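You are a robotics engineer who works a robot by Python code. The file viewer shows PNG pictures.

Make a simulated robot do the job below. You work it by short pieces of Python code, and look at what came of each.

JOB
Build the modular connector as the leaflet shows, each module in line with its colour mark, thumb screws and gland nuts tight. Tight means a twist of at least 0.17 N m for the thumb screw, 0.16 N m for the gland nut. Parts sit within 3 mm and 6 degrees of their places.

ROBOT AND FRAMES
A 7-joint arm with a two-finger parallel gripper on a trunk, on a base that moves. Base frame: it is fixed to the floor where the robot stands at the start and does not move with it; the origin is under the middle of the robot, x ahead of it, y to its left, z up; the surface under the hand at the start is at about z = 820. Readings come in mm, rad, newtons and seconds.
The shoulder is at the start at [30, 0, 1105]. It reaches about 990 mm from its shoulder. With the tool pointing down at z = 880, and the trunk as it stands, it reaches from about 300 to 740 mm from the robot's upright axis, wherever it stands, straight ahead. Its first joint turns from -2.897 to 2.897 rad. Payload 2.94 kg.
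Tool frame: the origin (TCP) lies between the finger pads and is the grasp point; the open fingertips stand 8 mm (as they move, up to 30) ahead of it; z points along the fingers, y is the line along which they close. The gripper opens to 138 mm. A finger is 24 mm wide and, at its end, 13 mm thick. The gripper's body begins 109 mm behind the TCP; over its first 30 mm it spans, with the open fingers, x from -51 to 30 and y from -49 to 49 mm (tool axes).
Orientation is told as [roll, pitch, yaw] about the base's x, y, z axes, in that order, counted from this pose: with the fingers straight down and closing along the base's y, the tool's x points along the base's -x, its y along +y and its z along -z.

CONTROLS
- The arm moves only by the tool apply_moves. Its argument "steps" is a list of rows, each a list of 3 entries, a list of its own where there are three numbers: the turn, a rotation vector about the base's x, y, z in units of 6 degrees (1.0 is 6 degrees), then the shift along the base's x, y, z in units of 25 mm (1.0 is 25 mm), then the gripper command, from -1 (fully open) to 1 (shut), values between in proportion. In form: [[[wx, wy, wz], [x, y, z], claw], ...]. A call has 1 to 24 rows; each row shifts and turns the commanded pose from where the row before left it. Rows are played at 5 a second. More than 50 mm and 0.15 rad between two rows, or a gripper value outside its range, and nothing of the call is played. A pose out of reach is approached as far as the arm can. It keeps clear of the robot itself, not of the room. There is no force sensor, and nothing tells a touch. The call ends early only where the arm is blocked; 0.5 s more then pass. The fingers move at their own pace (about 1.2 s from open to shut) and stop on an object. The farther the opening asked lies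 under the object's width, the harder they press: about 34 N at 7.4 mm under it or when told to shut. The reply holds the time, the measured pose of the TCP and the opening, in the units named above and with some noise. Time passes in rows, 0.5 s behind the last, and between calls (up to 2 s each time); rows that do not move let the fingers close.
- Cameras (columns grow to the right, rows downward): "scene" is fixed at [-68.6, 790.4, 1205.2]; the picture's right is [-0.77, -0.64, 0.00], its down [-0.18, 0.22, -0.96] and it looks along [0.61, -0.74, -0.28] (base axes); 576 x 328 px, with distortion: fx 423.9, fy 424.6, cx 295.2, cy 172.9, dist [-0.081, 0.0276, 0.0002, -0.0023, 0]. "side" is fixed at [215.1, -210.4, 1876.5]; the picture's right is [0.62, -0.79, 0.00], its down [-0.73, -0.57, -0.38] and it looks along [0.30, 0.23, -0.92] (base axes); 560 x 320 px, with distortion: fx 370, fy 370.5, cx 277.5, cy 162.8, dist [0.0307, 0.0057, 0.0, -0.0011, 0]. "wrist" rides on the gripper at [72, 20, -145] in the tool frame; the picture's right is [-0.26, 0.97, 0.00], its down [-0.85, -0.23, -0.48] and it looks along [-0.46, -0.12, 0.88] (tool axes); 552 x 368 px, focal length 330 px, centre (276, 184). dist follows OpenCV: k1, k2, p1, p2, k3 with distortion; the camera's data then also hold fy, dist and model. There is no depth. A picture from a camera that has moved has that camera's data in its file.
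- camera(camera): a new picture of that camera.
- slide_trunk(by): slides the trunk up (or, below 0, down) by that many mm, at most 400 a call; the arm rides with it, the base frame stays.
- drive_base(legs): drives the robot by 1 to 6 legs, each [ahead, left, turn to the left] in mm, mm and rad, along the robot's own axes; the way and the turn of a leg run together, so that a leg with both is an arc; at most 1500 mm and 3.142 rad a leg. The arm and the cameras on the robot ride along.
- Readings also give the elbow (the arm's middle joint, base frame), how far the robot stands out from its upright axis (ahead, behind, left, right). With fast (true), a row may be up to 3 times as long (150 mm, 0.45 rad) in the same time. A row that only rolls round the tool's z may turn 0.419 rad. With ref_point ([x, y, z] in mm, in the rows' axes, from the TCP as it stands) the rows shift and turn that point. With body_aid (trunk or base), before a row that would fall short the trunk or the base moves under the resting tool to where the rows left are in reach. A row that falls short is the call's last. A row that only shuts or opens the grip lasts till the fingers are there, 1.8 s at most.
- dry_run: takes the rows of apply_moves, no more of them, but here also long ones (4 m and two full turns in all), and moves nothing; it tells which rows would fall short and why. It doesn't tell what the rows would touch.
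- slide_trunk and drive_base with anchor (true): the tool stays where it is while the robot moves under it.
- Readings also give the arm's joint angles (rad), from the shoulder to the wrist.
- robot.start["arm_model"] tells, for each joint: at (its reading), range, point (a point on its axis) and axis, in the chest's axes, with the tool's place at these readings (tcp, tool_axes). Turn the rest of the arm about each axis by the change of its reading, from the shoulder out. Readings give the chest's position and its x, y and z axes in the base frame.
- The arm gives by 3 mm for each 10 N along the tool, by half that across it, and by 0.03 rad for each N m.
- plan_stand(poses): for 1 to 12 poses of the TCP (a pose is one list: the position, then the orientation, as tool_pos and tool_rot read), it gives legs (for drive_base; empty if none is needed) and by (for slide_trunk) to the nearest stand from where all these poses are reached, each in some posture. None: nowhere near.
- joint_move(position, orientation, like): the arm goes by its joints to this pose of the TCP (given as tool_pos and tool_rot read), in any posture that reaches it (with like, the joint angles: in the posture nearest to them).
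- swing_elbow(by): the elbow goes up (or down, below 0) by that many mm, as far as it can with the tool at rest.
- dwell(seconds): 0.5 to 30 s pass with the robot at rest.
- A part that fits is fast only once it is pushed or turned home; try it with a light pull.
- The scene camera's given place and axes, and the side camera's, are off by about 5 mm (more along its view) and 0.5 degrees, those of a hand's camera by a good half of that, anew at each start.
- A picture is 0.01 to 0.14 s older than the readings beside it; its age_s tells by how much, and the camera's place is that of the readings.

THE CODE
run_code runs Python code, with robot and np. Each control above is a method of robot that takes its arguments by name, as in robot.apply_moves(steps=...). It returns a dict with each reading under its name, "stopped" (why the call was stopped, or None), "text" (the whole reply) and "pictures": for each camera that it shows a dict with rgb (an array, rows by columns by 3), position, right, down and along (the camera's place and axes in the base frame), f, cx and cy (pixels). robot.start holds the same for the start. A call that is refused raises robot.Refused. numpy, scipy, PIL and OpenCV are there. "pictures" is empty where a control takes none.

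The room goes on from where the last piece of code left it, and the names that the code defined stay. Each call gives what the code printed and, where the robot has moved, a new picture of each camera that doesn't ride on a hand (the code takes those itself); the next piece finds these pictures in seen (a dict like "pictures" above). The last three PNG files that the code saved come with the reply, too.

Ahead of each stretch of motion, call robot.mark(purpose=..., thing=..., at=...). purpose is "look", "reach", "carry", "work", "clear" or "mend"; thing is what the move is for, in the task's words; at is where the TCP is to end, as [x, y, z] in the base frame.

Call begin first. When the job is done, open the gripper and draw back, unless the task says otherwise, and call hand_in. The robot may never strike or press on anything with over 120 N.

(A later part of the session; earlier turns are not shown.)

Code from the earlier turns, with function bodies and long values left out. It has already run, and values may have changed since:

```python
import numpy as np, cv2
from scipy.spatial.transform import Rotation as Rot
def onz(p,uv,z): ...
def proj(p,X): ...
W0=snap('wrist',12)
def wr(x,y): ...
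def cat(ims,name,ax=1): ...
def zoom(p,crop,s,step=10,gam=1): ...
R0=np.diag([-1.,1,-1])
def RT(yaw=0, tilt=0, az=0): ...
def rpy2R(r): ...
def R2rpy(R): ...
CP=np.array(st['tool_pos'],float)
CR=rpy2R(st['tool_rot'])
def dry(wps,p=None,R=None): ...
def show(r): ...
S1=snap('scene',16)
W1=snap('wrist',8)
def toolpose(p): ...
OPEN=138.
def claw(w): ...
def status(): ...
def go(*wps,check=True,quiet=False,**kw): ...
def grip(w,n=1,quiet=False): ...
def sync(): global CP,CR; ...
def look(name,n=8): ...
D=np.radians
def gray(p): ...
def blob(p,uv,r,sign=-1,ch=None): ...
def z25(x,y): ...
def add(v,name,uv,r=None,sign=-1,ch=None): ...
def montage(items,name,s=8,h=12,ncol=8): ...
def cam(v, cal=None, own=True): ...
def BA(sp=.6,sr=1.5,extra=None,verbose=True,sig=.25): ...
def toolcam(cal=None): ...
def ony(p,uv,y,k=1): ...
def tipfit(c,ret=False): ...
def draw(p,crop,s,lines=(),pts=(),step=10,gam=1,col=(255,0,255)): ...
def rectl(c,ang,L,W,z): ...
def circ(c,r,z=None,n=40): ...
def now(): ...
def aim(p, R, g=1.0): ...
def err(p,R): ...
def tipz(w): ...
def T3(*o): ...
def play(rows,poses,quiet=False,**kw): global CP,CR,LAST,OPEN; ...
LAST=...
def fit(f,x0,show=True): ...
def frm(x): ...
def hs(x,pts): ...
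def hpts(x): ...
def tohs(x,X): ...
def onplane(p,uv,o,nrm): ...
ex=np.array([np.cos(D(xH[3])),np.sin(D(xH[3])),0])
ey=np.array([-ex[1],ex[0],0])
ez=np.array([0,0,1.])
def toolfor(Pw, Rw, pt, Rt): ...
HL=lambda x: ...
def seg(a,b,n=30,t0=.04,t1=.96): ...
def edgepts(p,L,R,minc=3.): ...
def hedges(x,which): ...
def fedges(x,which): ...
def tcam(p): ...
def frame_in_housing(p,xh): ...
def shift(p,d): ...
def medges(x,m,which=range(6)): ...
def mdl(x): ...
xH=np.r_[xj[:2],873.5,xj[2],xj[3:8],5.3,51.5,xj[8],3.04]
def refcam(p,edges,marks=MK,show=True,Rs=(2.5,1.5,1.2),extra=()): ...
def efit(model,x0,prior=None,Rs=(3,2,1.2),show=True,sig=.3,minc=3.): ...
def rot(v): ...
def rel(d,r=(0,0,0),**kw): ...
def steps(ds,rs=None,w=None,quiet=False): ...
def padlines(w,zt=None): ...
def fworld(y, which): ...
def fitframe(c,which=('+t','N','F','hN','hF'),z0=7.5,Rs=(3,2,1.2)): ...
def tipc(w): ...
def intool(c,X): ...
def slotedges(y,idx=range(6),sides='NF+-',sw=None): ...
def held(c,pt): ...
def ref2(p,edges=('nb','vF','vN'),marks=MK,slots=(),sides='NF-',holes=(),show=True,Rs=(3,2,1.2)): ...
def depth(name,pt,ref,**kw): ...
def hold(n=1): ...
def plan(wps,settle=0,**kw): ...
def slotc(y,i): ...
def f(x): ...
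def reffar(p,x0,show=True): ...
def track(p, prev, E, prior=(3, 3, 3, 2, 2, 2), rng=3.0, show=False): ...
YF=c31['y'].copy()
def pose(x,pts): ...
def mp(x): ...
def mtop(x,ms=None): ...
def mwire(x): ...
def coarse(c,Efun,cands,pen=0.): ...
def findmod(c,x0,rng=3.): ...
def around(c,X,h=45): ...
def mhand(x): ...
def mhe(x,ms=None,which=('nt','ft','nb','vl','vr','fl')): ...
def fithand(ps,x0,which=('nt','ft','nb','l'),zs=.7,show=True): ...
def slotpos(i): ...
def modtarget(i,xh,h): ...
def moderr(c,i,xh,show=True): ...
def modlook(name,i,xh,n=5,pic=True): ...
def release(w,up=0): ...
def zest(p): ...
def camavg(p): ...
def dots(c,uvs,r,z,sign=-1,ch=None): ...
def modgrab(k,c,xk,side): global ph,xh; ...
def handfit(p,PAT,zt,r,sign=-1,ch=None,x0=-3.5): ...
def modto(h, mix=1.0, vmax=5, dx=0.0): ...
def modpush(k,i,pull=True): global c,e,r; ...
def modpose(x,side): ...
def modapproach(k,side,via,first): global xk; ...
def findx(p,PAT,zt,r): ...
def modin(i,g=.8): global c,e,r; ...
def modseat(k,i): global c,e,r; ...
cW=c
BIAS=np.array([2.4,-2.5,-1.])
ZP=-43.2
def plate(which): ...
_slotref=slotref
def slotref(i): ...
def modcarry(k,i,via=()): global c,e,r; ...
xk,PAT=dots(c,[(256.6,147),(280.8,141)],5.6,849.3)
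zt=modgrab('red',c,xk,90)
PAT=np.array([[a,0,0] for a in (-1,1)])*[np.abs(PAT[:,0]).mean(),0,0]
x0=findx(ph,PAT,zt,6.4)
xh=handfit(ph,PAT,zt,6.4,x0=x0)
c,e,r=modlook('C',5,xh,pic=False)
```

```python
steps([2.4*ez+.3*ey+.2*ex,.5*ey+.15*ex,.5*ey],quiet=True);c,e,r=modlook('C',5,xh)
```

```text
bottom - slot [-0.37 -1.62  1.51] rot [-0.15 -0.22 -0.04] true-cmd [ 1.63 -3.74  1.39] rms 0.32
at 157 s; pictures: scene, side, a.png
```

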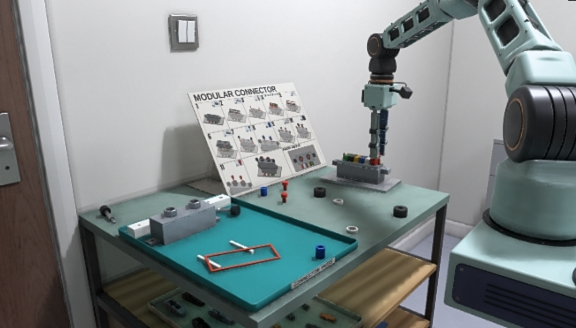

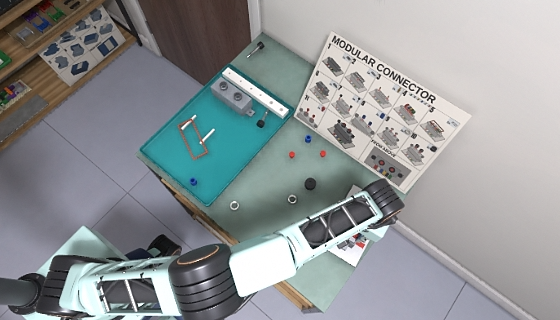

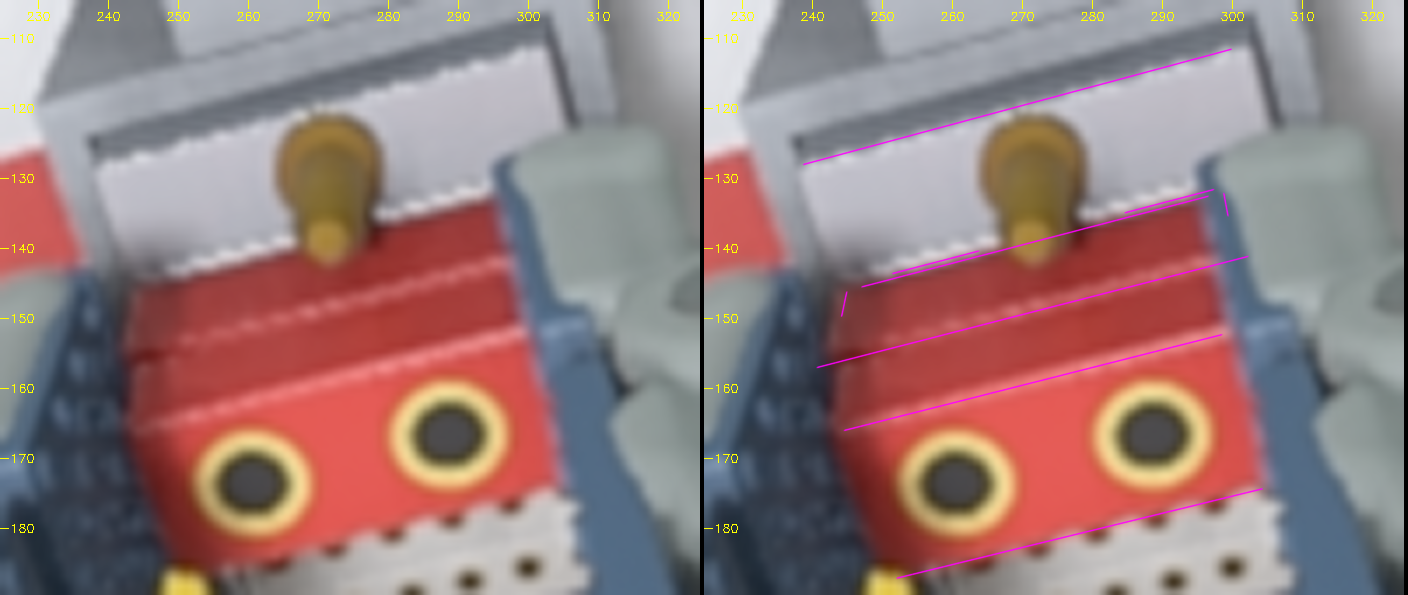

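```python
steps([1.6*ez+.4*ey,.5*ey],quiet=True);c,e,r=modlook('C',5,xh)
```

```text
bottom - slot [0.24 0.26 1.15] rot [-0.17 -0.24  0.05] true-cmd [ 2.12 -2.69 -0.57] rms 0.31
at 157 s; pictures: scene, side, a.png
```

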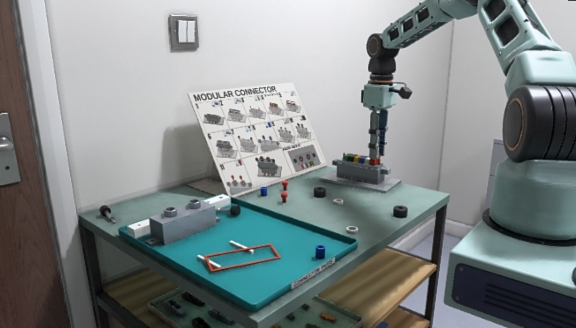

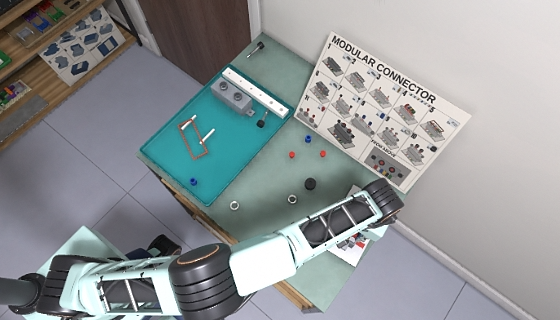

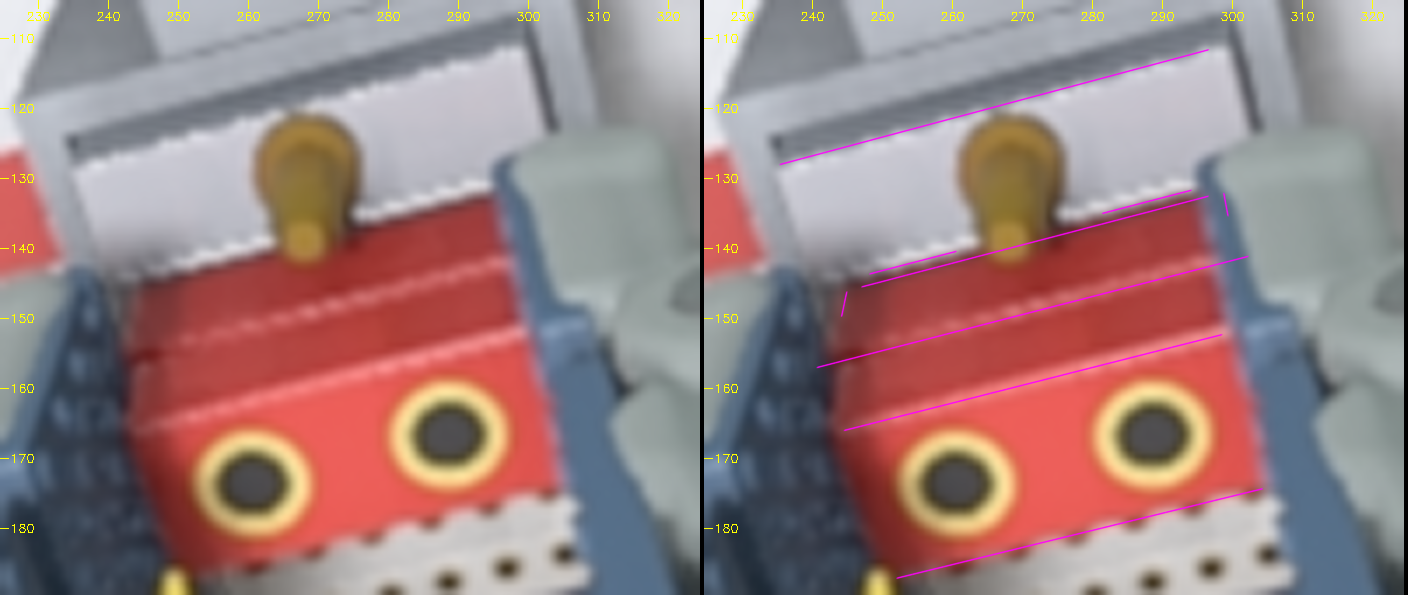

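```python
steps([-1.5*ez-.25*ex-.1*ey,-2.2*ez],quiet=True);c,e,r=modlook('C',5,xh)
# gasket from the earlier pictures
cat([zoom(W0,(320,90,425,160),8),zoom(W1,(150,110,240,218),7)],'b.png')
cat([zoom(S1,(190,232,290,278),14)],'c.png')
```

```text
bottom - slot [ 0.18  0.57 -2.52] rot [-0.07 -0.09  0.02] true-cmd [ 2.4  -2.35 -0.53] rms 0.37
at 158 s; pictures: scene, side, a.png, b.png, c.png
```

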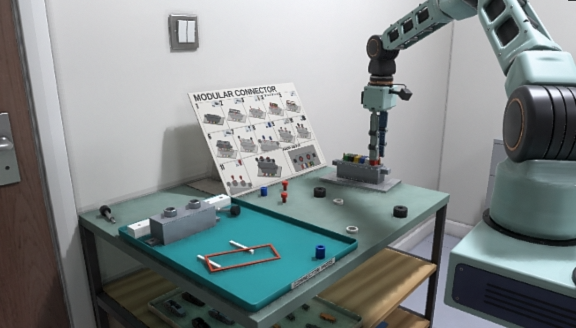

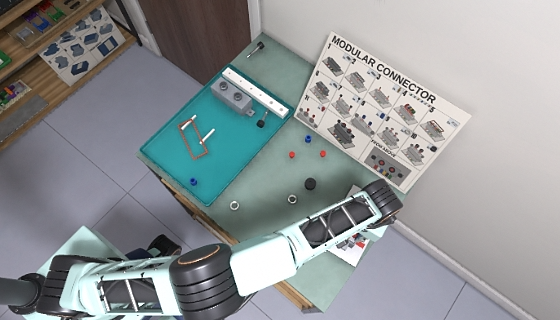

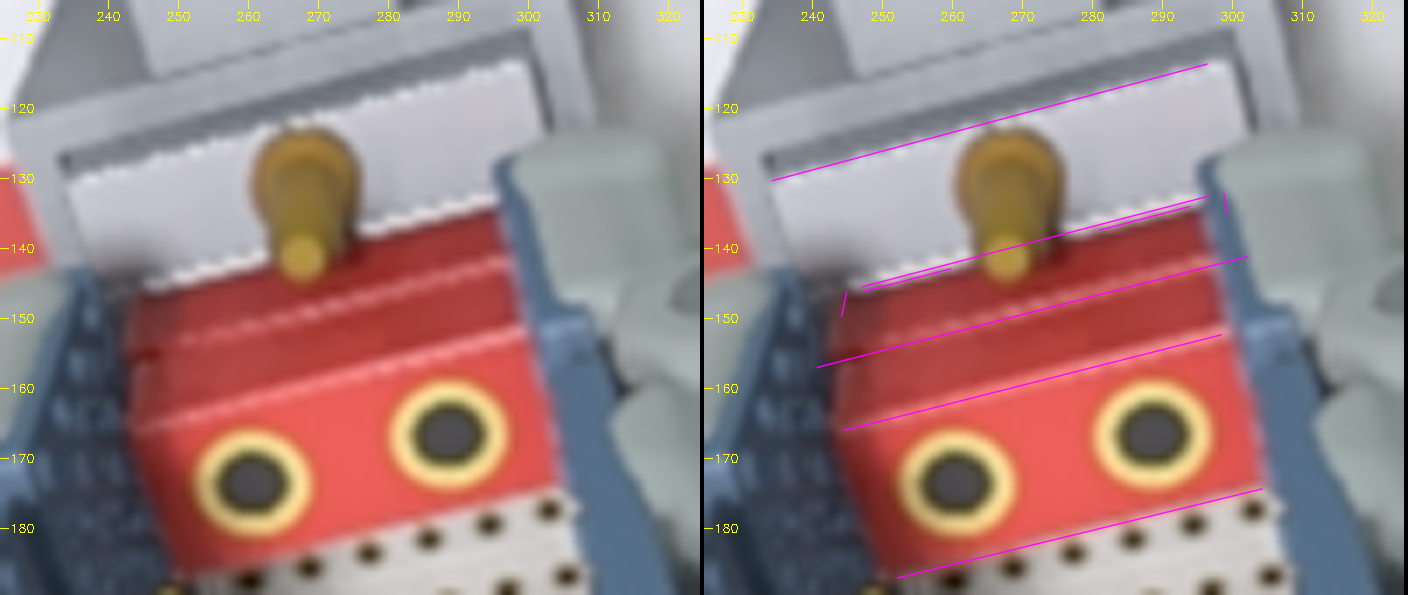

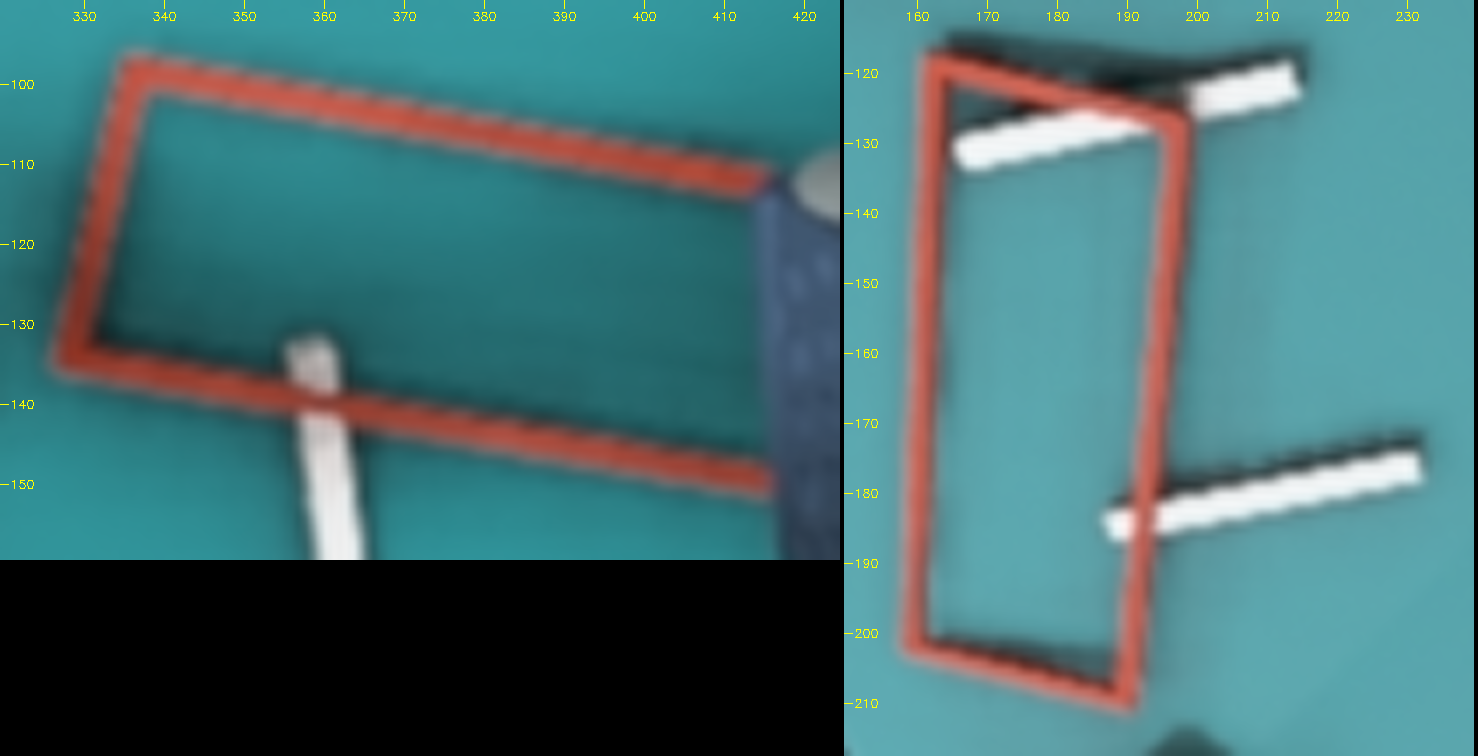

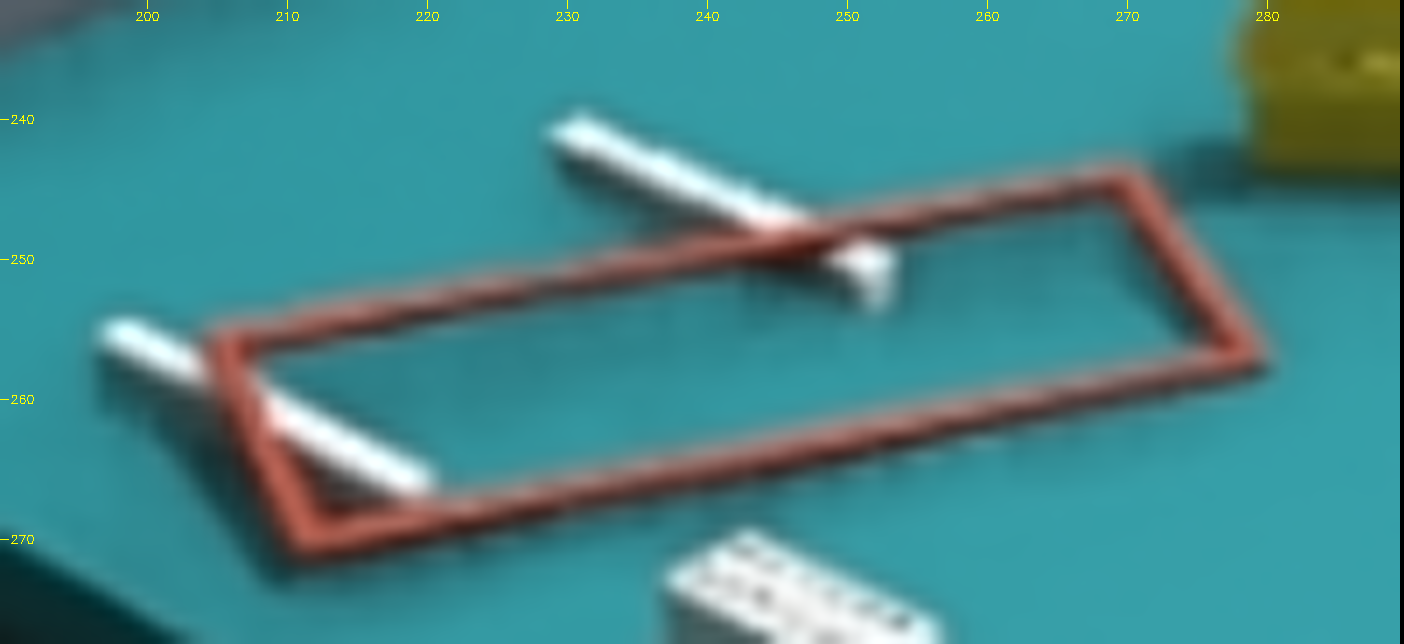

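```python
def modseat2(k,i):
    global c,e,r
    robot.mark(purpose='work',thing=k+' module',at=(CP-[0,0,12]).round(1).tolist())
    d=13.+e[2]+4.5;steps([-e*[.4,.4,0]+[0,0,-d*.2],[0,0,-d*.3],[0,0,-d*.3],[0,0,-d*.2]],quiet=True);c,e,r=modlook('D'+k,i,xh)
modseat2('red',5)
def gR(x): return Rot.from_euler('ZYX',D(np.array(x[3:6]))).as_matrix()
def gcorn(x,L,W,z=0): return np.array([[L/2,W/2,z],[L/2,-W/2,z],[-L/2,-W/2,z],[-L/2,W/2,z]])@gR(x).T+x[:3]
# mid-bar corners: order (+L,+W),(+L,-W),(-L,-W),(-L,+W); +L toward +y, +W toward the robot
ob={'W1':[(162.3,119),(197.2,128),(189.8,209.3),(159.7,201.8)],'W0':[None,None,(328.8,133.7),(336.6,98.7)]}
def f(x):
    C=gcorn(x,x[6],x[7],0);r=[]
    for v,U in ob.items():
        for X,u_ in zip(C,U):
            if u_ is not None: r+=list((proj(cam(v),X)[0]-u_)/.3)
    for u_,(a,b) in (((414,112.6),(3,0)),((414,149.6),(2,1))):
        A,B=proj(cam('W0'),C[[a,b]]);t=(B-A)/np.linalg.norm(B-A);r.append(np.cross(t,np.array(u_)-A)/.3)
    return np.r_[r,(x[6]-127.4)/1,(x[7]-45.8)/.7]
xg=fit(f,[455,315,830,66,0,0,127,46]);print(gcorn(xg,xg[6],xg[7]).round(1))
for nm,o in (('rod a near',[('W0',(358.6,133.5)),('W1',(188,184.7))]),('rod a far',[('W0',(365,176)),('W1',(231,176))])): print(nm);T3(*o)
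print([onz(cam('W1'),u_,830).round(1) for u_ in ((166.5,131.5),(213,121))])
```

```text
bottom - slot [  0.69  -0.19 -13.94] rot [-0.06 -0.19  0.04] true-cmd [ 2.93 -2.83  3.02] rms 0.34
x [457.5  317.31 830.99  64.96  -2.01  -7.65 127.13  45.32] 
sd [0.2  0.25 0.5  0.17 0.48 1.01 0.54 0.33] 
res [ 0.1  0.5 -0.4 -0.7 -0.1  0.  -0.2 -0.5 -1.6  1.8  0.5 -0.7 -0.5  0.2 -0.3 -0.7]
[[464.1 384.5 830.2]
 [504.7 365.3 836.2]
 [450.9 250.2 831.8]
 [410.3 269.4 825.7]]
rod a near
[461.5 288.  829. ] [array([-0.2,  0.2]), array([-0.2, -0.1])]
rod a far
[524.4 287.5 830. ] [array([-0.1,  0.1]), array([-0.1, -0.1])]
[array([462.8, 368. , 830. ]), array([525.3, 367.4, 830. ])]
at 159 s; pictures: scene, side, a.png
```

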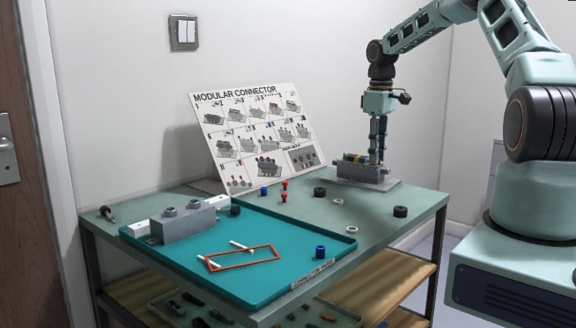

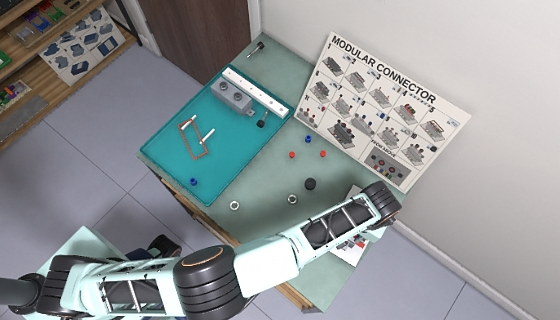

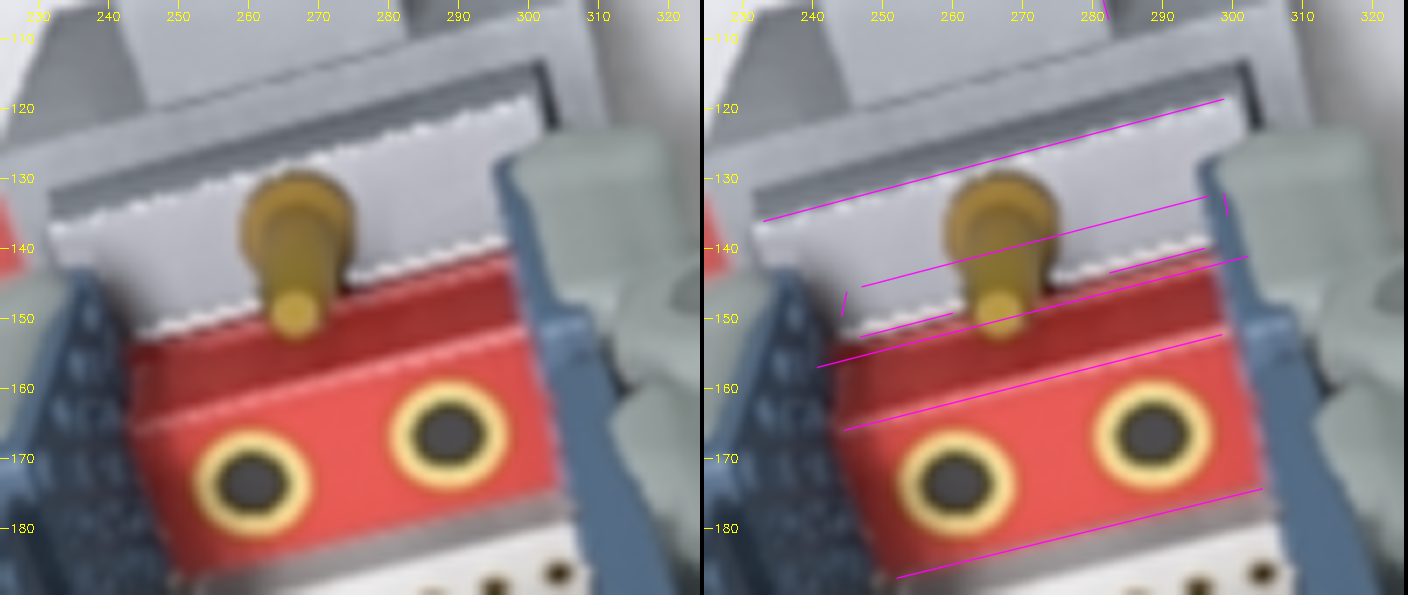

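```python
robot.mark(purpose='clear',thing='red module',at=(CP+[0,0,45]).round(1).tolist())
release(46,3.5)
def gpose(x,s=-3,beyond=1.0):
    R=gR(x)@R0;return x[:3]+gR(x)@[s,0,-1.1-beyond+tipc(50)],R
T,R=gpose(xg)
robot.mark(purpose='reach',thing='gasket',at=T.round(1).tolist())
go((CP+[-3,3,55],),(T-BIAS-R[:,2]*75,R,62),(T-BIAS-R[:,2]*28,R),blend=45,settle=1)
G0=look('G0');c=camavg(G0)
def gwire(x,z=1.): return [np.r_[gcorn(x,L,W,z),gcorn(x,L,W,z)[:1]] for L,W in ((x[6]+4,x[7]+4),(x[6]-4,x[7]-4))]
cat([draw(c,(100,0,450,300),4,gwire(xg),step=20)],'a.png')
```

```text
t 163.5 cmd [446.2 318.5 887.7] read [449.3, 316.4, 886.3] cam-cmd [ 4.85  1.09 -0.46] rot err mrad [-2.2 -1.3 -1.8] w 61.9 q [0.223, 0.628, 0.829, 2.005, -0.843, 0.752, 0.002]
at 164 s; pictures: scene, side, a.png
```

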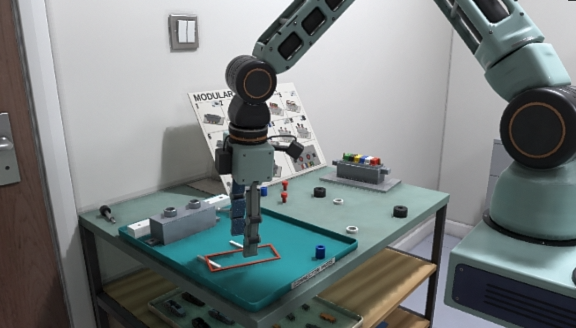

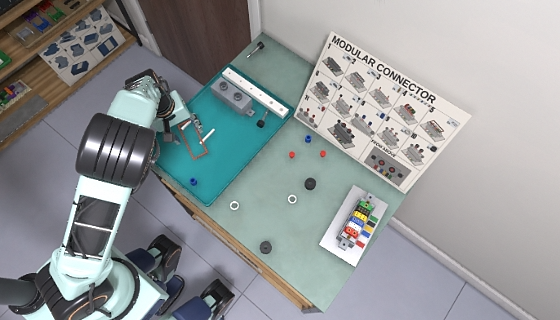

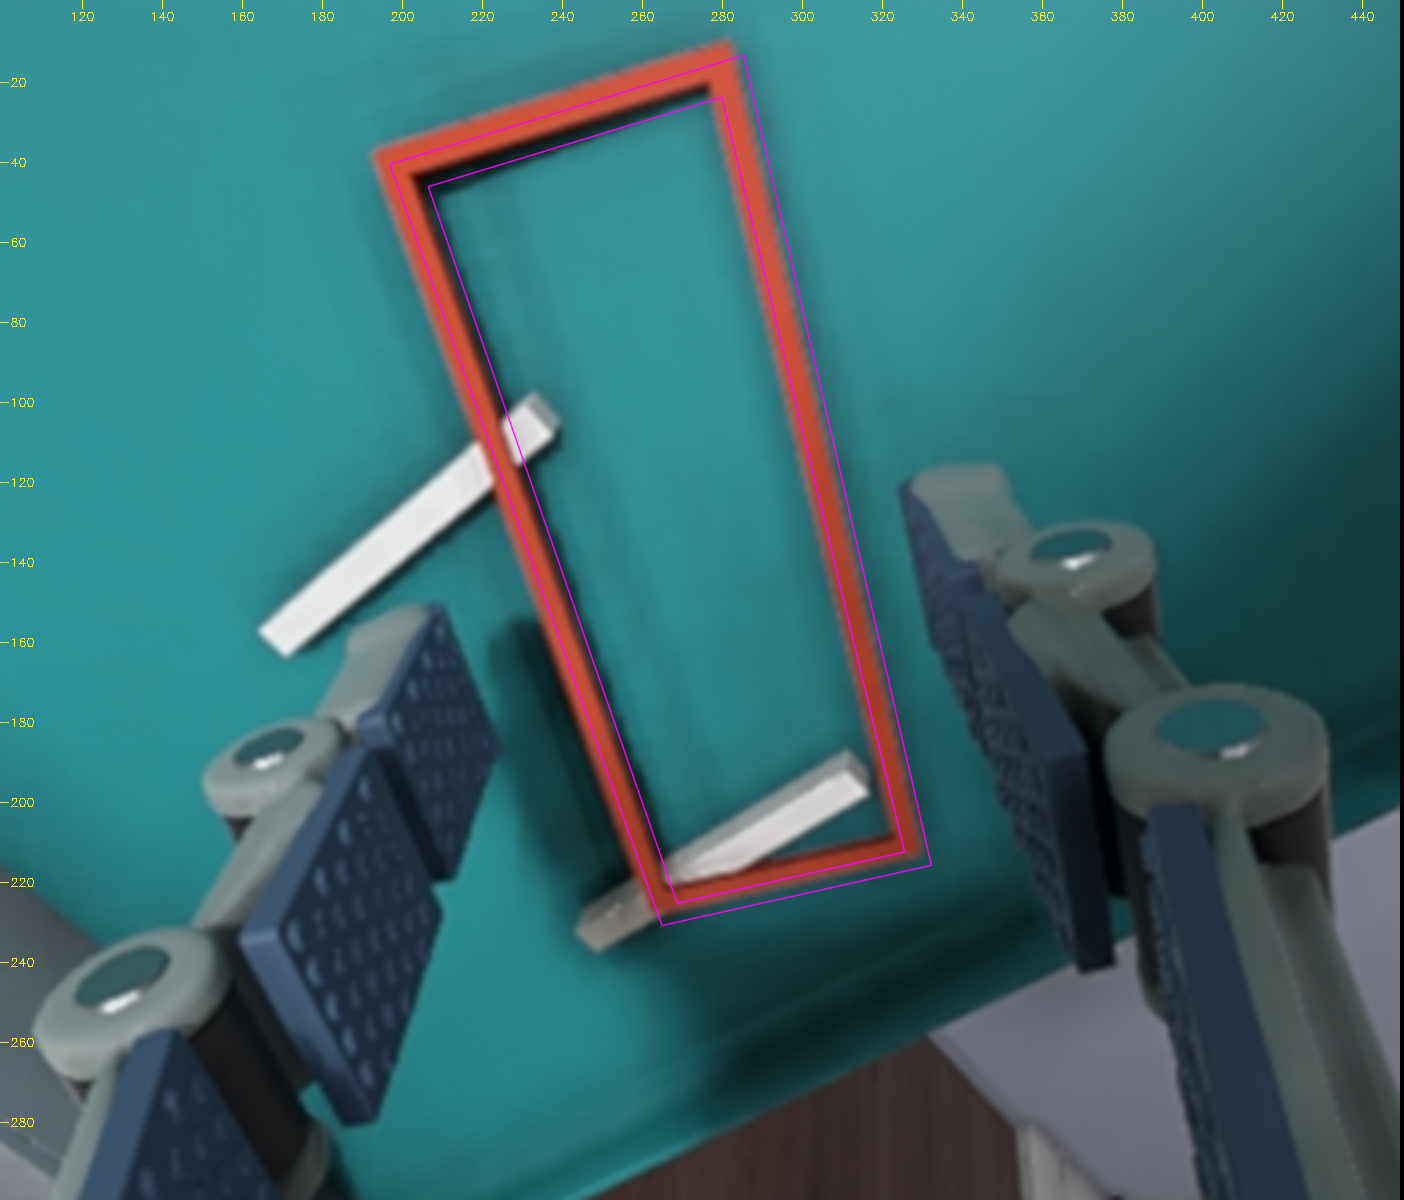

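```python
def gedges(x,R=None,sides='NF+-',tr={}):
    # x: centre(3), ZYX angles, L, W (mid-bar), bar widths for N,F,+,-
    R=gR(x) if R is None else R;L,W=x[6]/2,x[7]/2;b=dict(zip('NF+-',np.array(x[8:12])/2));o=[]
    for s in sides:
        t0,t1=tr.get(s,(.08,.92))
        for k in (-1,1):
            if s in 'NF': xx=(L+k*b[s])*(1 if s=='F' else -1);o.append(seg([xx,-W,0],[xx,W,0],14,t0,t1))
            else: yy=(W+k*b[s])*(1 if s=='+' else -1);o.append(seg([-L,yy,0],[L,yy,0],36,t0,t1))
    return [L_@R.T+x[:3] for L_ in o]
U=np.array([(326.5,209.7),(265.5,224.7),(197,40),(279.7,14.6)])
x1=fit(lambda x:np.r_[((proj(c,gcorn(x,127.4,45.8))-U)/.5).ravel(),(x[4:6]-xg[4:6])/[.5,1]],xg[:6])
xg2=efit(lambda x:[(c,L) for L in gedges(x)],np.r_[x1,127.4,45.8,4,4.6,4,4],lambda x:np.r_[(x[4:6]-xg[4:6])/[.5,1],(x[6:8]-[127.4,45.8])/[.02,.3]],Rs=(2,1.5,1.2))
print(gcorn(xg2,xg2[6],xg2[7]).round(1),c['tp'],G0['read'][0],G0['tp'],CP)
cat([draw(c,(170,0,370,250),5,gedges(xg2),step=20)],'a.png')
```

```text
x [457.82 314.9  830.15  65.17  -1.49  -8.32] 
sd [0.36 0.24 1.02 0.29 0.73 0.89] 
res [ 1.   0.3 -1.5 -0.1  1.5  0.1 -1.1 -0.3  1.  -0.7]
x [458.07 314.8  830.61  65.04  -1.63  -7.46 127.4   46.14   4.27   5.7    4.3    4.44] n 199 rms 0.15 bad edges []
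[[464.2 382.3 829.4]
 [505.6 362.8 835.4]
 [451.9 247.3 831.8]
 [410.5 266.8 825.8]] [449.64924224 317.32488765 886.76986113] [449.3, 316.4, 886.3] [451.05128259 319.58008575 887.27290995] [446.19644414 318.49457721 887.73667344]
at 164 s; pictures: a.png
```

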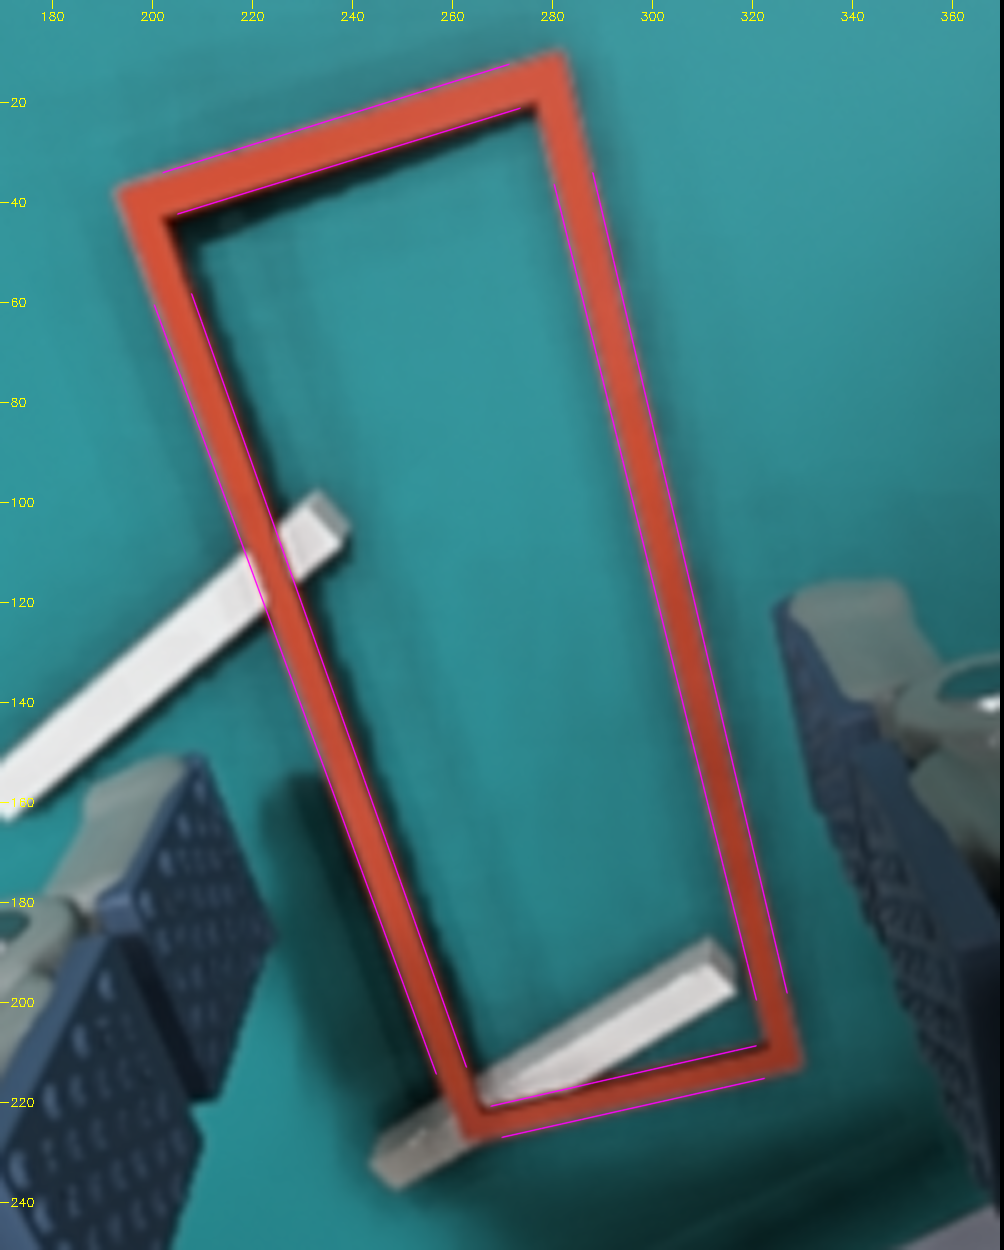

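```python
T,R=gpose(xg2,-3,1.2)
go((CP+T-c['tp'],R),vmax=14);G1=look('G1')
def ghand(p,x0,sides='NF+-',show=True,tr={},fix=.3):
    tc=tcam(p)
    m=lambda x:[(tc,L) for L in gedges(np.r_[x[:3],0,0,0,127.4,46.14,4.27,5.9,4.3,4.5],rot(x[3:6])@R0,sides,tr)]
    x=coarse(tc,lambda x:[L for _,L in m(x)],[np.array(x0)+[a,b,0,0,0,t] for a in np.arange(-3,3.1,.5) for b in np.arange(-2,2.1,.5) for t in (-1,0,1)])
    x=efit(m,x,lambda x:(x-x0)/[5,5,2,fix*3,fix*3,3],Rs=(2,1.5,1.2),show=show);return x,[L for _,L in m(x)]
xgh,E=ghand(G1,np.r_[-3,0,tipc(50)-2.2,0,0,0])
cat([draw(tcam(G1),(160,0,400,290),4,E+padlines(62),step=20)],'a.png')
```

```text
t 164.8 cmd [449.7 314.1 859.4] read [453.0, 312.3, 859.8] cam-cmd [ 2.38 -0.96  0.56] rot err mrad [-1.9  2.3 -4.2] w 61.9 q [0.188, 0.677, 0.77, 2.009, -0.897, 0.71, 0.035]
x [-4.66 -0.86 29.26  0.1  -0.01 -0.08] n 196 rms 0.22 bad edges [(2, 0.38)]
at 165 s; pictures: scene, side, a.png
```

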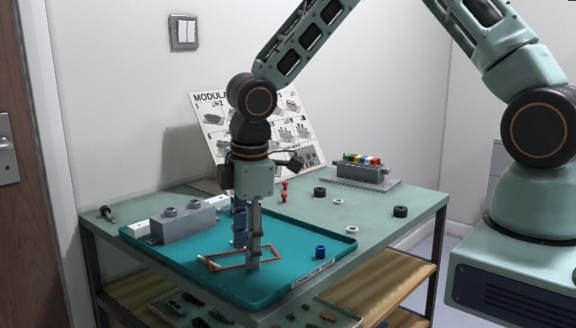

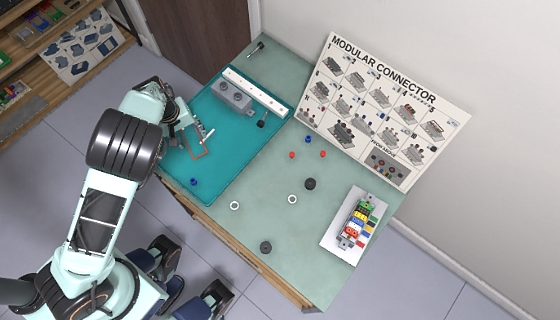

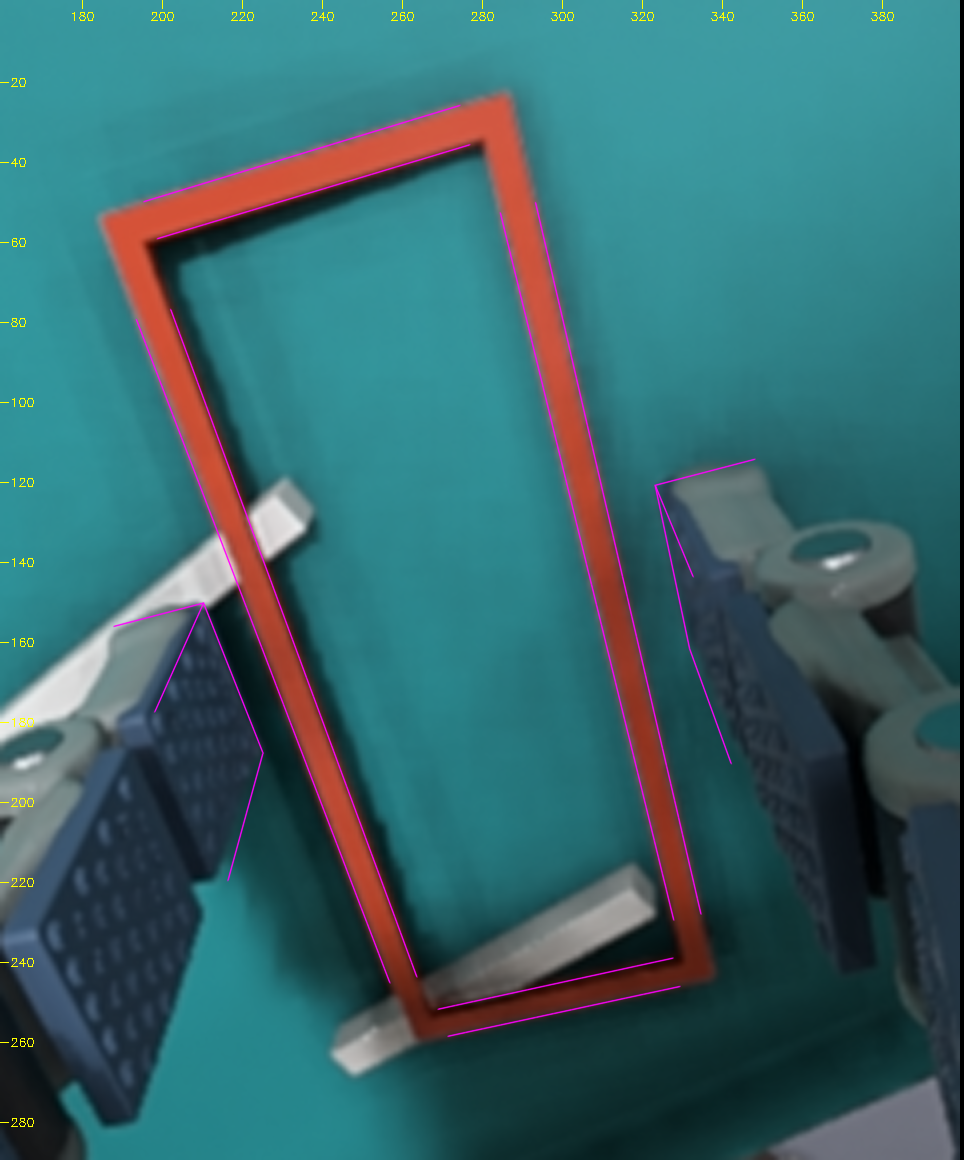

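```python
import inspect
status()
print(CP,CR,OPEN)
```

```text
t 164.8 cmd [449.7 314.1 859.4] read [453.0, 312.3, 859.8] cam-cmd [ 2.38 -0.96  0.56] rot err mrad [-1.9  2.3 -4.2] w 61.9 q [0.188, 0.677, 0.77, 2.009, -0.897, 0.71, 0.035]
[449.70105312 314.07746255 859.43481839] [[-0.42175847 -0.89740618  0.12954514]
 [-0.90626369  0.42170029 -0.02924026]
 [-0.02838883 -0.12973439 -0.9911423 ]] 62
at 165 s; pictures: none, as the robot has not moved
```

```python
robot.mark(purpose='reach',thing='gasket',at=[float(v) for v in CP+CR[:,2]*0.8])
steps([list(CR[:,2]*0.8)],quiet=True)
grip(40)
p=look('G3')
x,L=ghand(p,np.array(xgh));print(np.round(x,2),LAST['width'])
im=draw(tcam(p),(0,0,552,368),2,lines=L)
cat([im],'a.png')
```

```text
t 166.1 cmd [449.8 314.1 858.6] read [452.3, 311.4, 857.3] cam-cmd [ 2.67 -1.28  0.07] rot err mrad [-2.5  1.6 -2.1] w 49.8 q [0.188, 0.679, 0.766, 2.009, -0.901, 0.707, 0.035]
x [-5.32  0.03 27.73  0.31  0.08 -0.14] n 194 rms 0.3 bad edges []
[-5.32  0.03 27.73  0.31  0.08 -0.14] 49.8
at 166 s; pictures: scene, side, a.png
```

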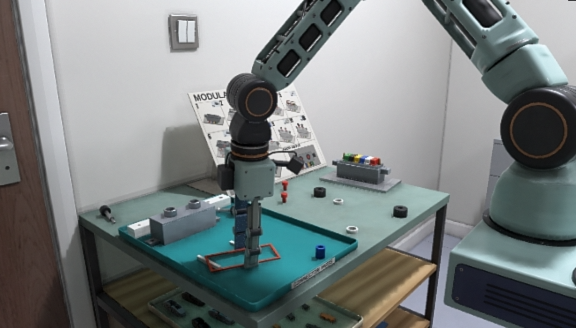

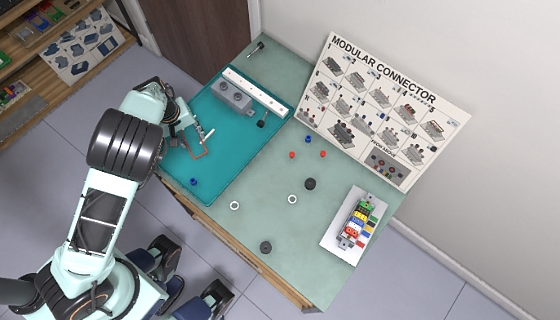

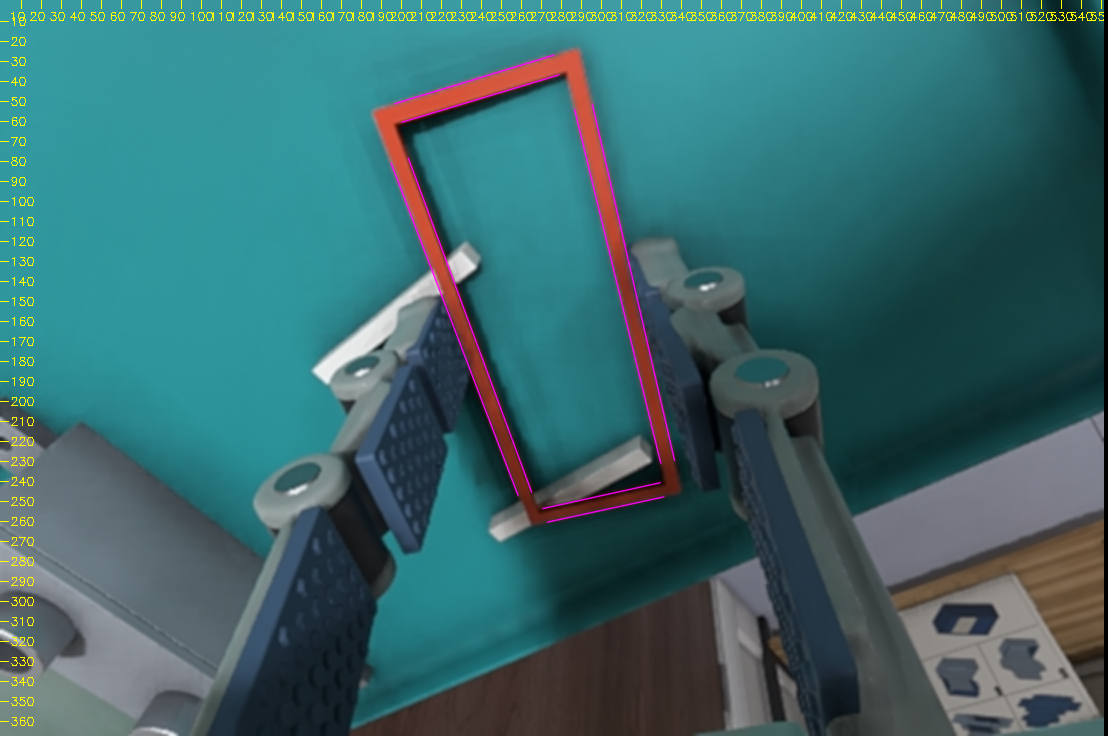

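```python
xg=x.copy()
yawH=np.radians(5.71)
Rh=Rot.from_euler('z',yawH).as_matrix()
print(xH,ex,ey,ez)
Pg,Rg=toolfor([544.28,-233.87,873.5+1],np.c_[ex,ey,ez],xg[:3],rot(xg[3:6])@R0)
print(Pg,Rg)
robot.mark(purpose='carry',thing='gasket',at=[float(v) for v in Pg-BIAS])
go((CP+[2,-5,45],CR,40),vmax=120)
p=look('G4')
x,L=ghand(p,xg);print(np.round(x,2),LAST['width'])
cat([draw(tcam(p),(0,0,552,368),2,lines=L)],'a.png')
```

```text
[ 544.27776131 -233.86754395  873.5           5.70826466  131.08662456   49.93709003  123.78018016   41.59737103  155.97050584    5.3          51.5
   43.16834282    3.04      ] [0.99506115 0.09926383 0.        ] [-0.09926383  0.99506115  0.        ] [0. 0. 1.]
[ 538.96209542 -234.57234121  902.22175383] [[-0.99529919 -0.09684489  0.00077042]
 [-0.09683917  0.99528454  0.00555423]
 [-0.00130469  0.00545351 -0.99998428]]
t 167.0 cmd [451.8 309.1 903.6] read [454.7, 306.1, 904.6] cam-cmd [ 3.84 -2.9   0.96] rot err mrad [-3.8  0.8 -1.4] w 49.8 q [0.271, 0.595, 0.852, 1.997, -0.785, 0.782, -0.077]
x [-5.32  0.13 28.01  0.18 -0.   -0.2 ] n 200 rms 0.35 bad edges [(2, 0.5)]
[-5.32  0.13 28.01  0.18 -0.   -0.2 ] 49.8
at 167 s; pictures: scene, side, a.png
```

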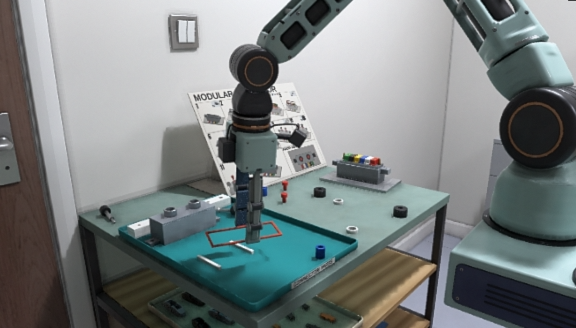

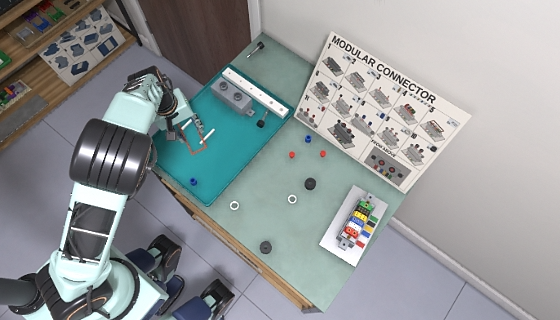

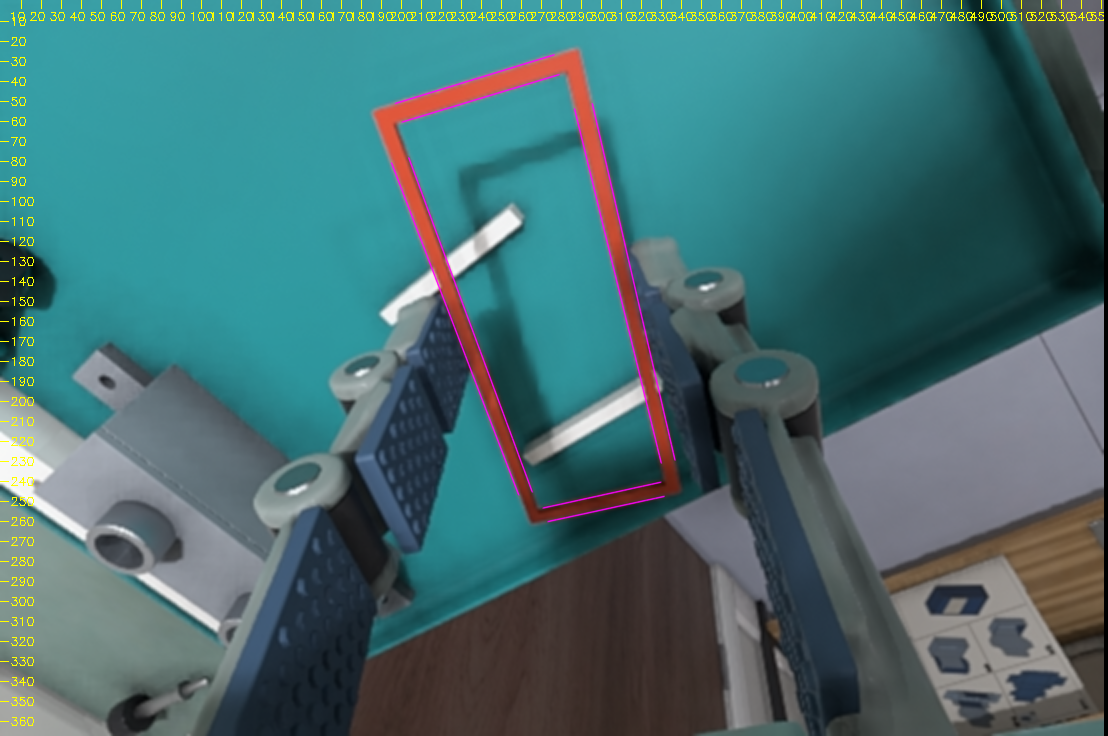

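```python
xg=x.copy()
Pg,Rg=toolfor([544.28,-233.87,873.5+1],np.c_[ex,ey,ez],xg[:3],rot(xg[3:6])@R0)
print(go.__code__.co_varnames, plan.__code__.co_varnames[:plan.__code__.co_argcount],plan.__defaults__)
tgt=Pg-BIAS+[0,0,34]
mid=np.array([480,150,950.])
from scipy.spatial.transform import Slerp
def slerp(Ra,Rb,t): return Slerp([0,1],Rot.from_matrix([Ra,Rb]))(t).as_matrix()
go((mid,slerp(CR,Rg,.35),40),(tgt+[-5,40,12],Rg,40),(tgt,Rg,40),settle=1)
p=look('G5')
x,L=ghand(p,xg);print(np.round(x,2),LAST['width'])
cat([draw(p,(0,0,552,368),2,lines=hedges(xH,['no','fo','Fo','No','eF','eN']))],'a.png')
```

```text
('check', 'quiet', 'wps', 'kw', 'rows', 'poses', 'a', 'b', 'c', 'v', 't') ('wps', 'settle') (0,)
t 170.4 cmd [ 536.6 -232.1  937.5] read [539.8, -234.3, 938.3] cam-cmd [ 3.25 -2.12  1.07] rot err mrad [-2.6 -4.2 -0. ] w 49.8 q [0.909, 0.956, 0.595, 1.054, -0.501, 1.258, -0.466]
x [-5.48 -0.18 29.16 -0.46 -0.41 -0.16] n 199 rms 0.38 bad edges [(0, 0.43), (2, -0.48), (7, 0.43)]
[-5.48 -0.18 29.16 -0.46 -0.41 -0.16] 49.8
at 170 s; pictures: scene, side, a.png
```

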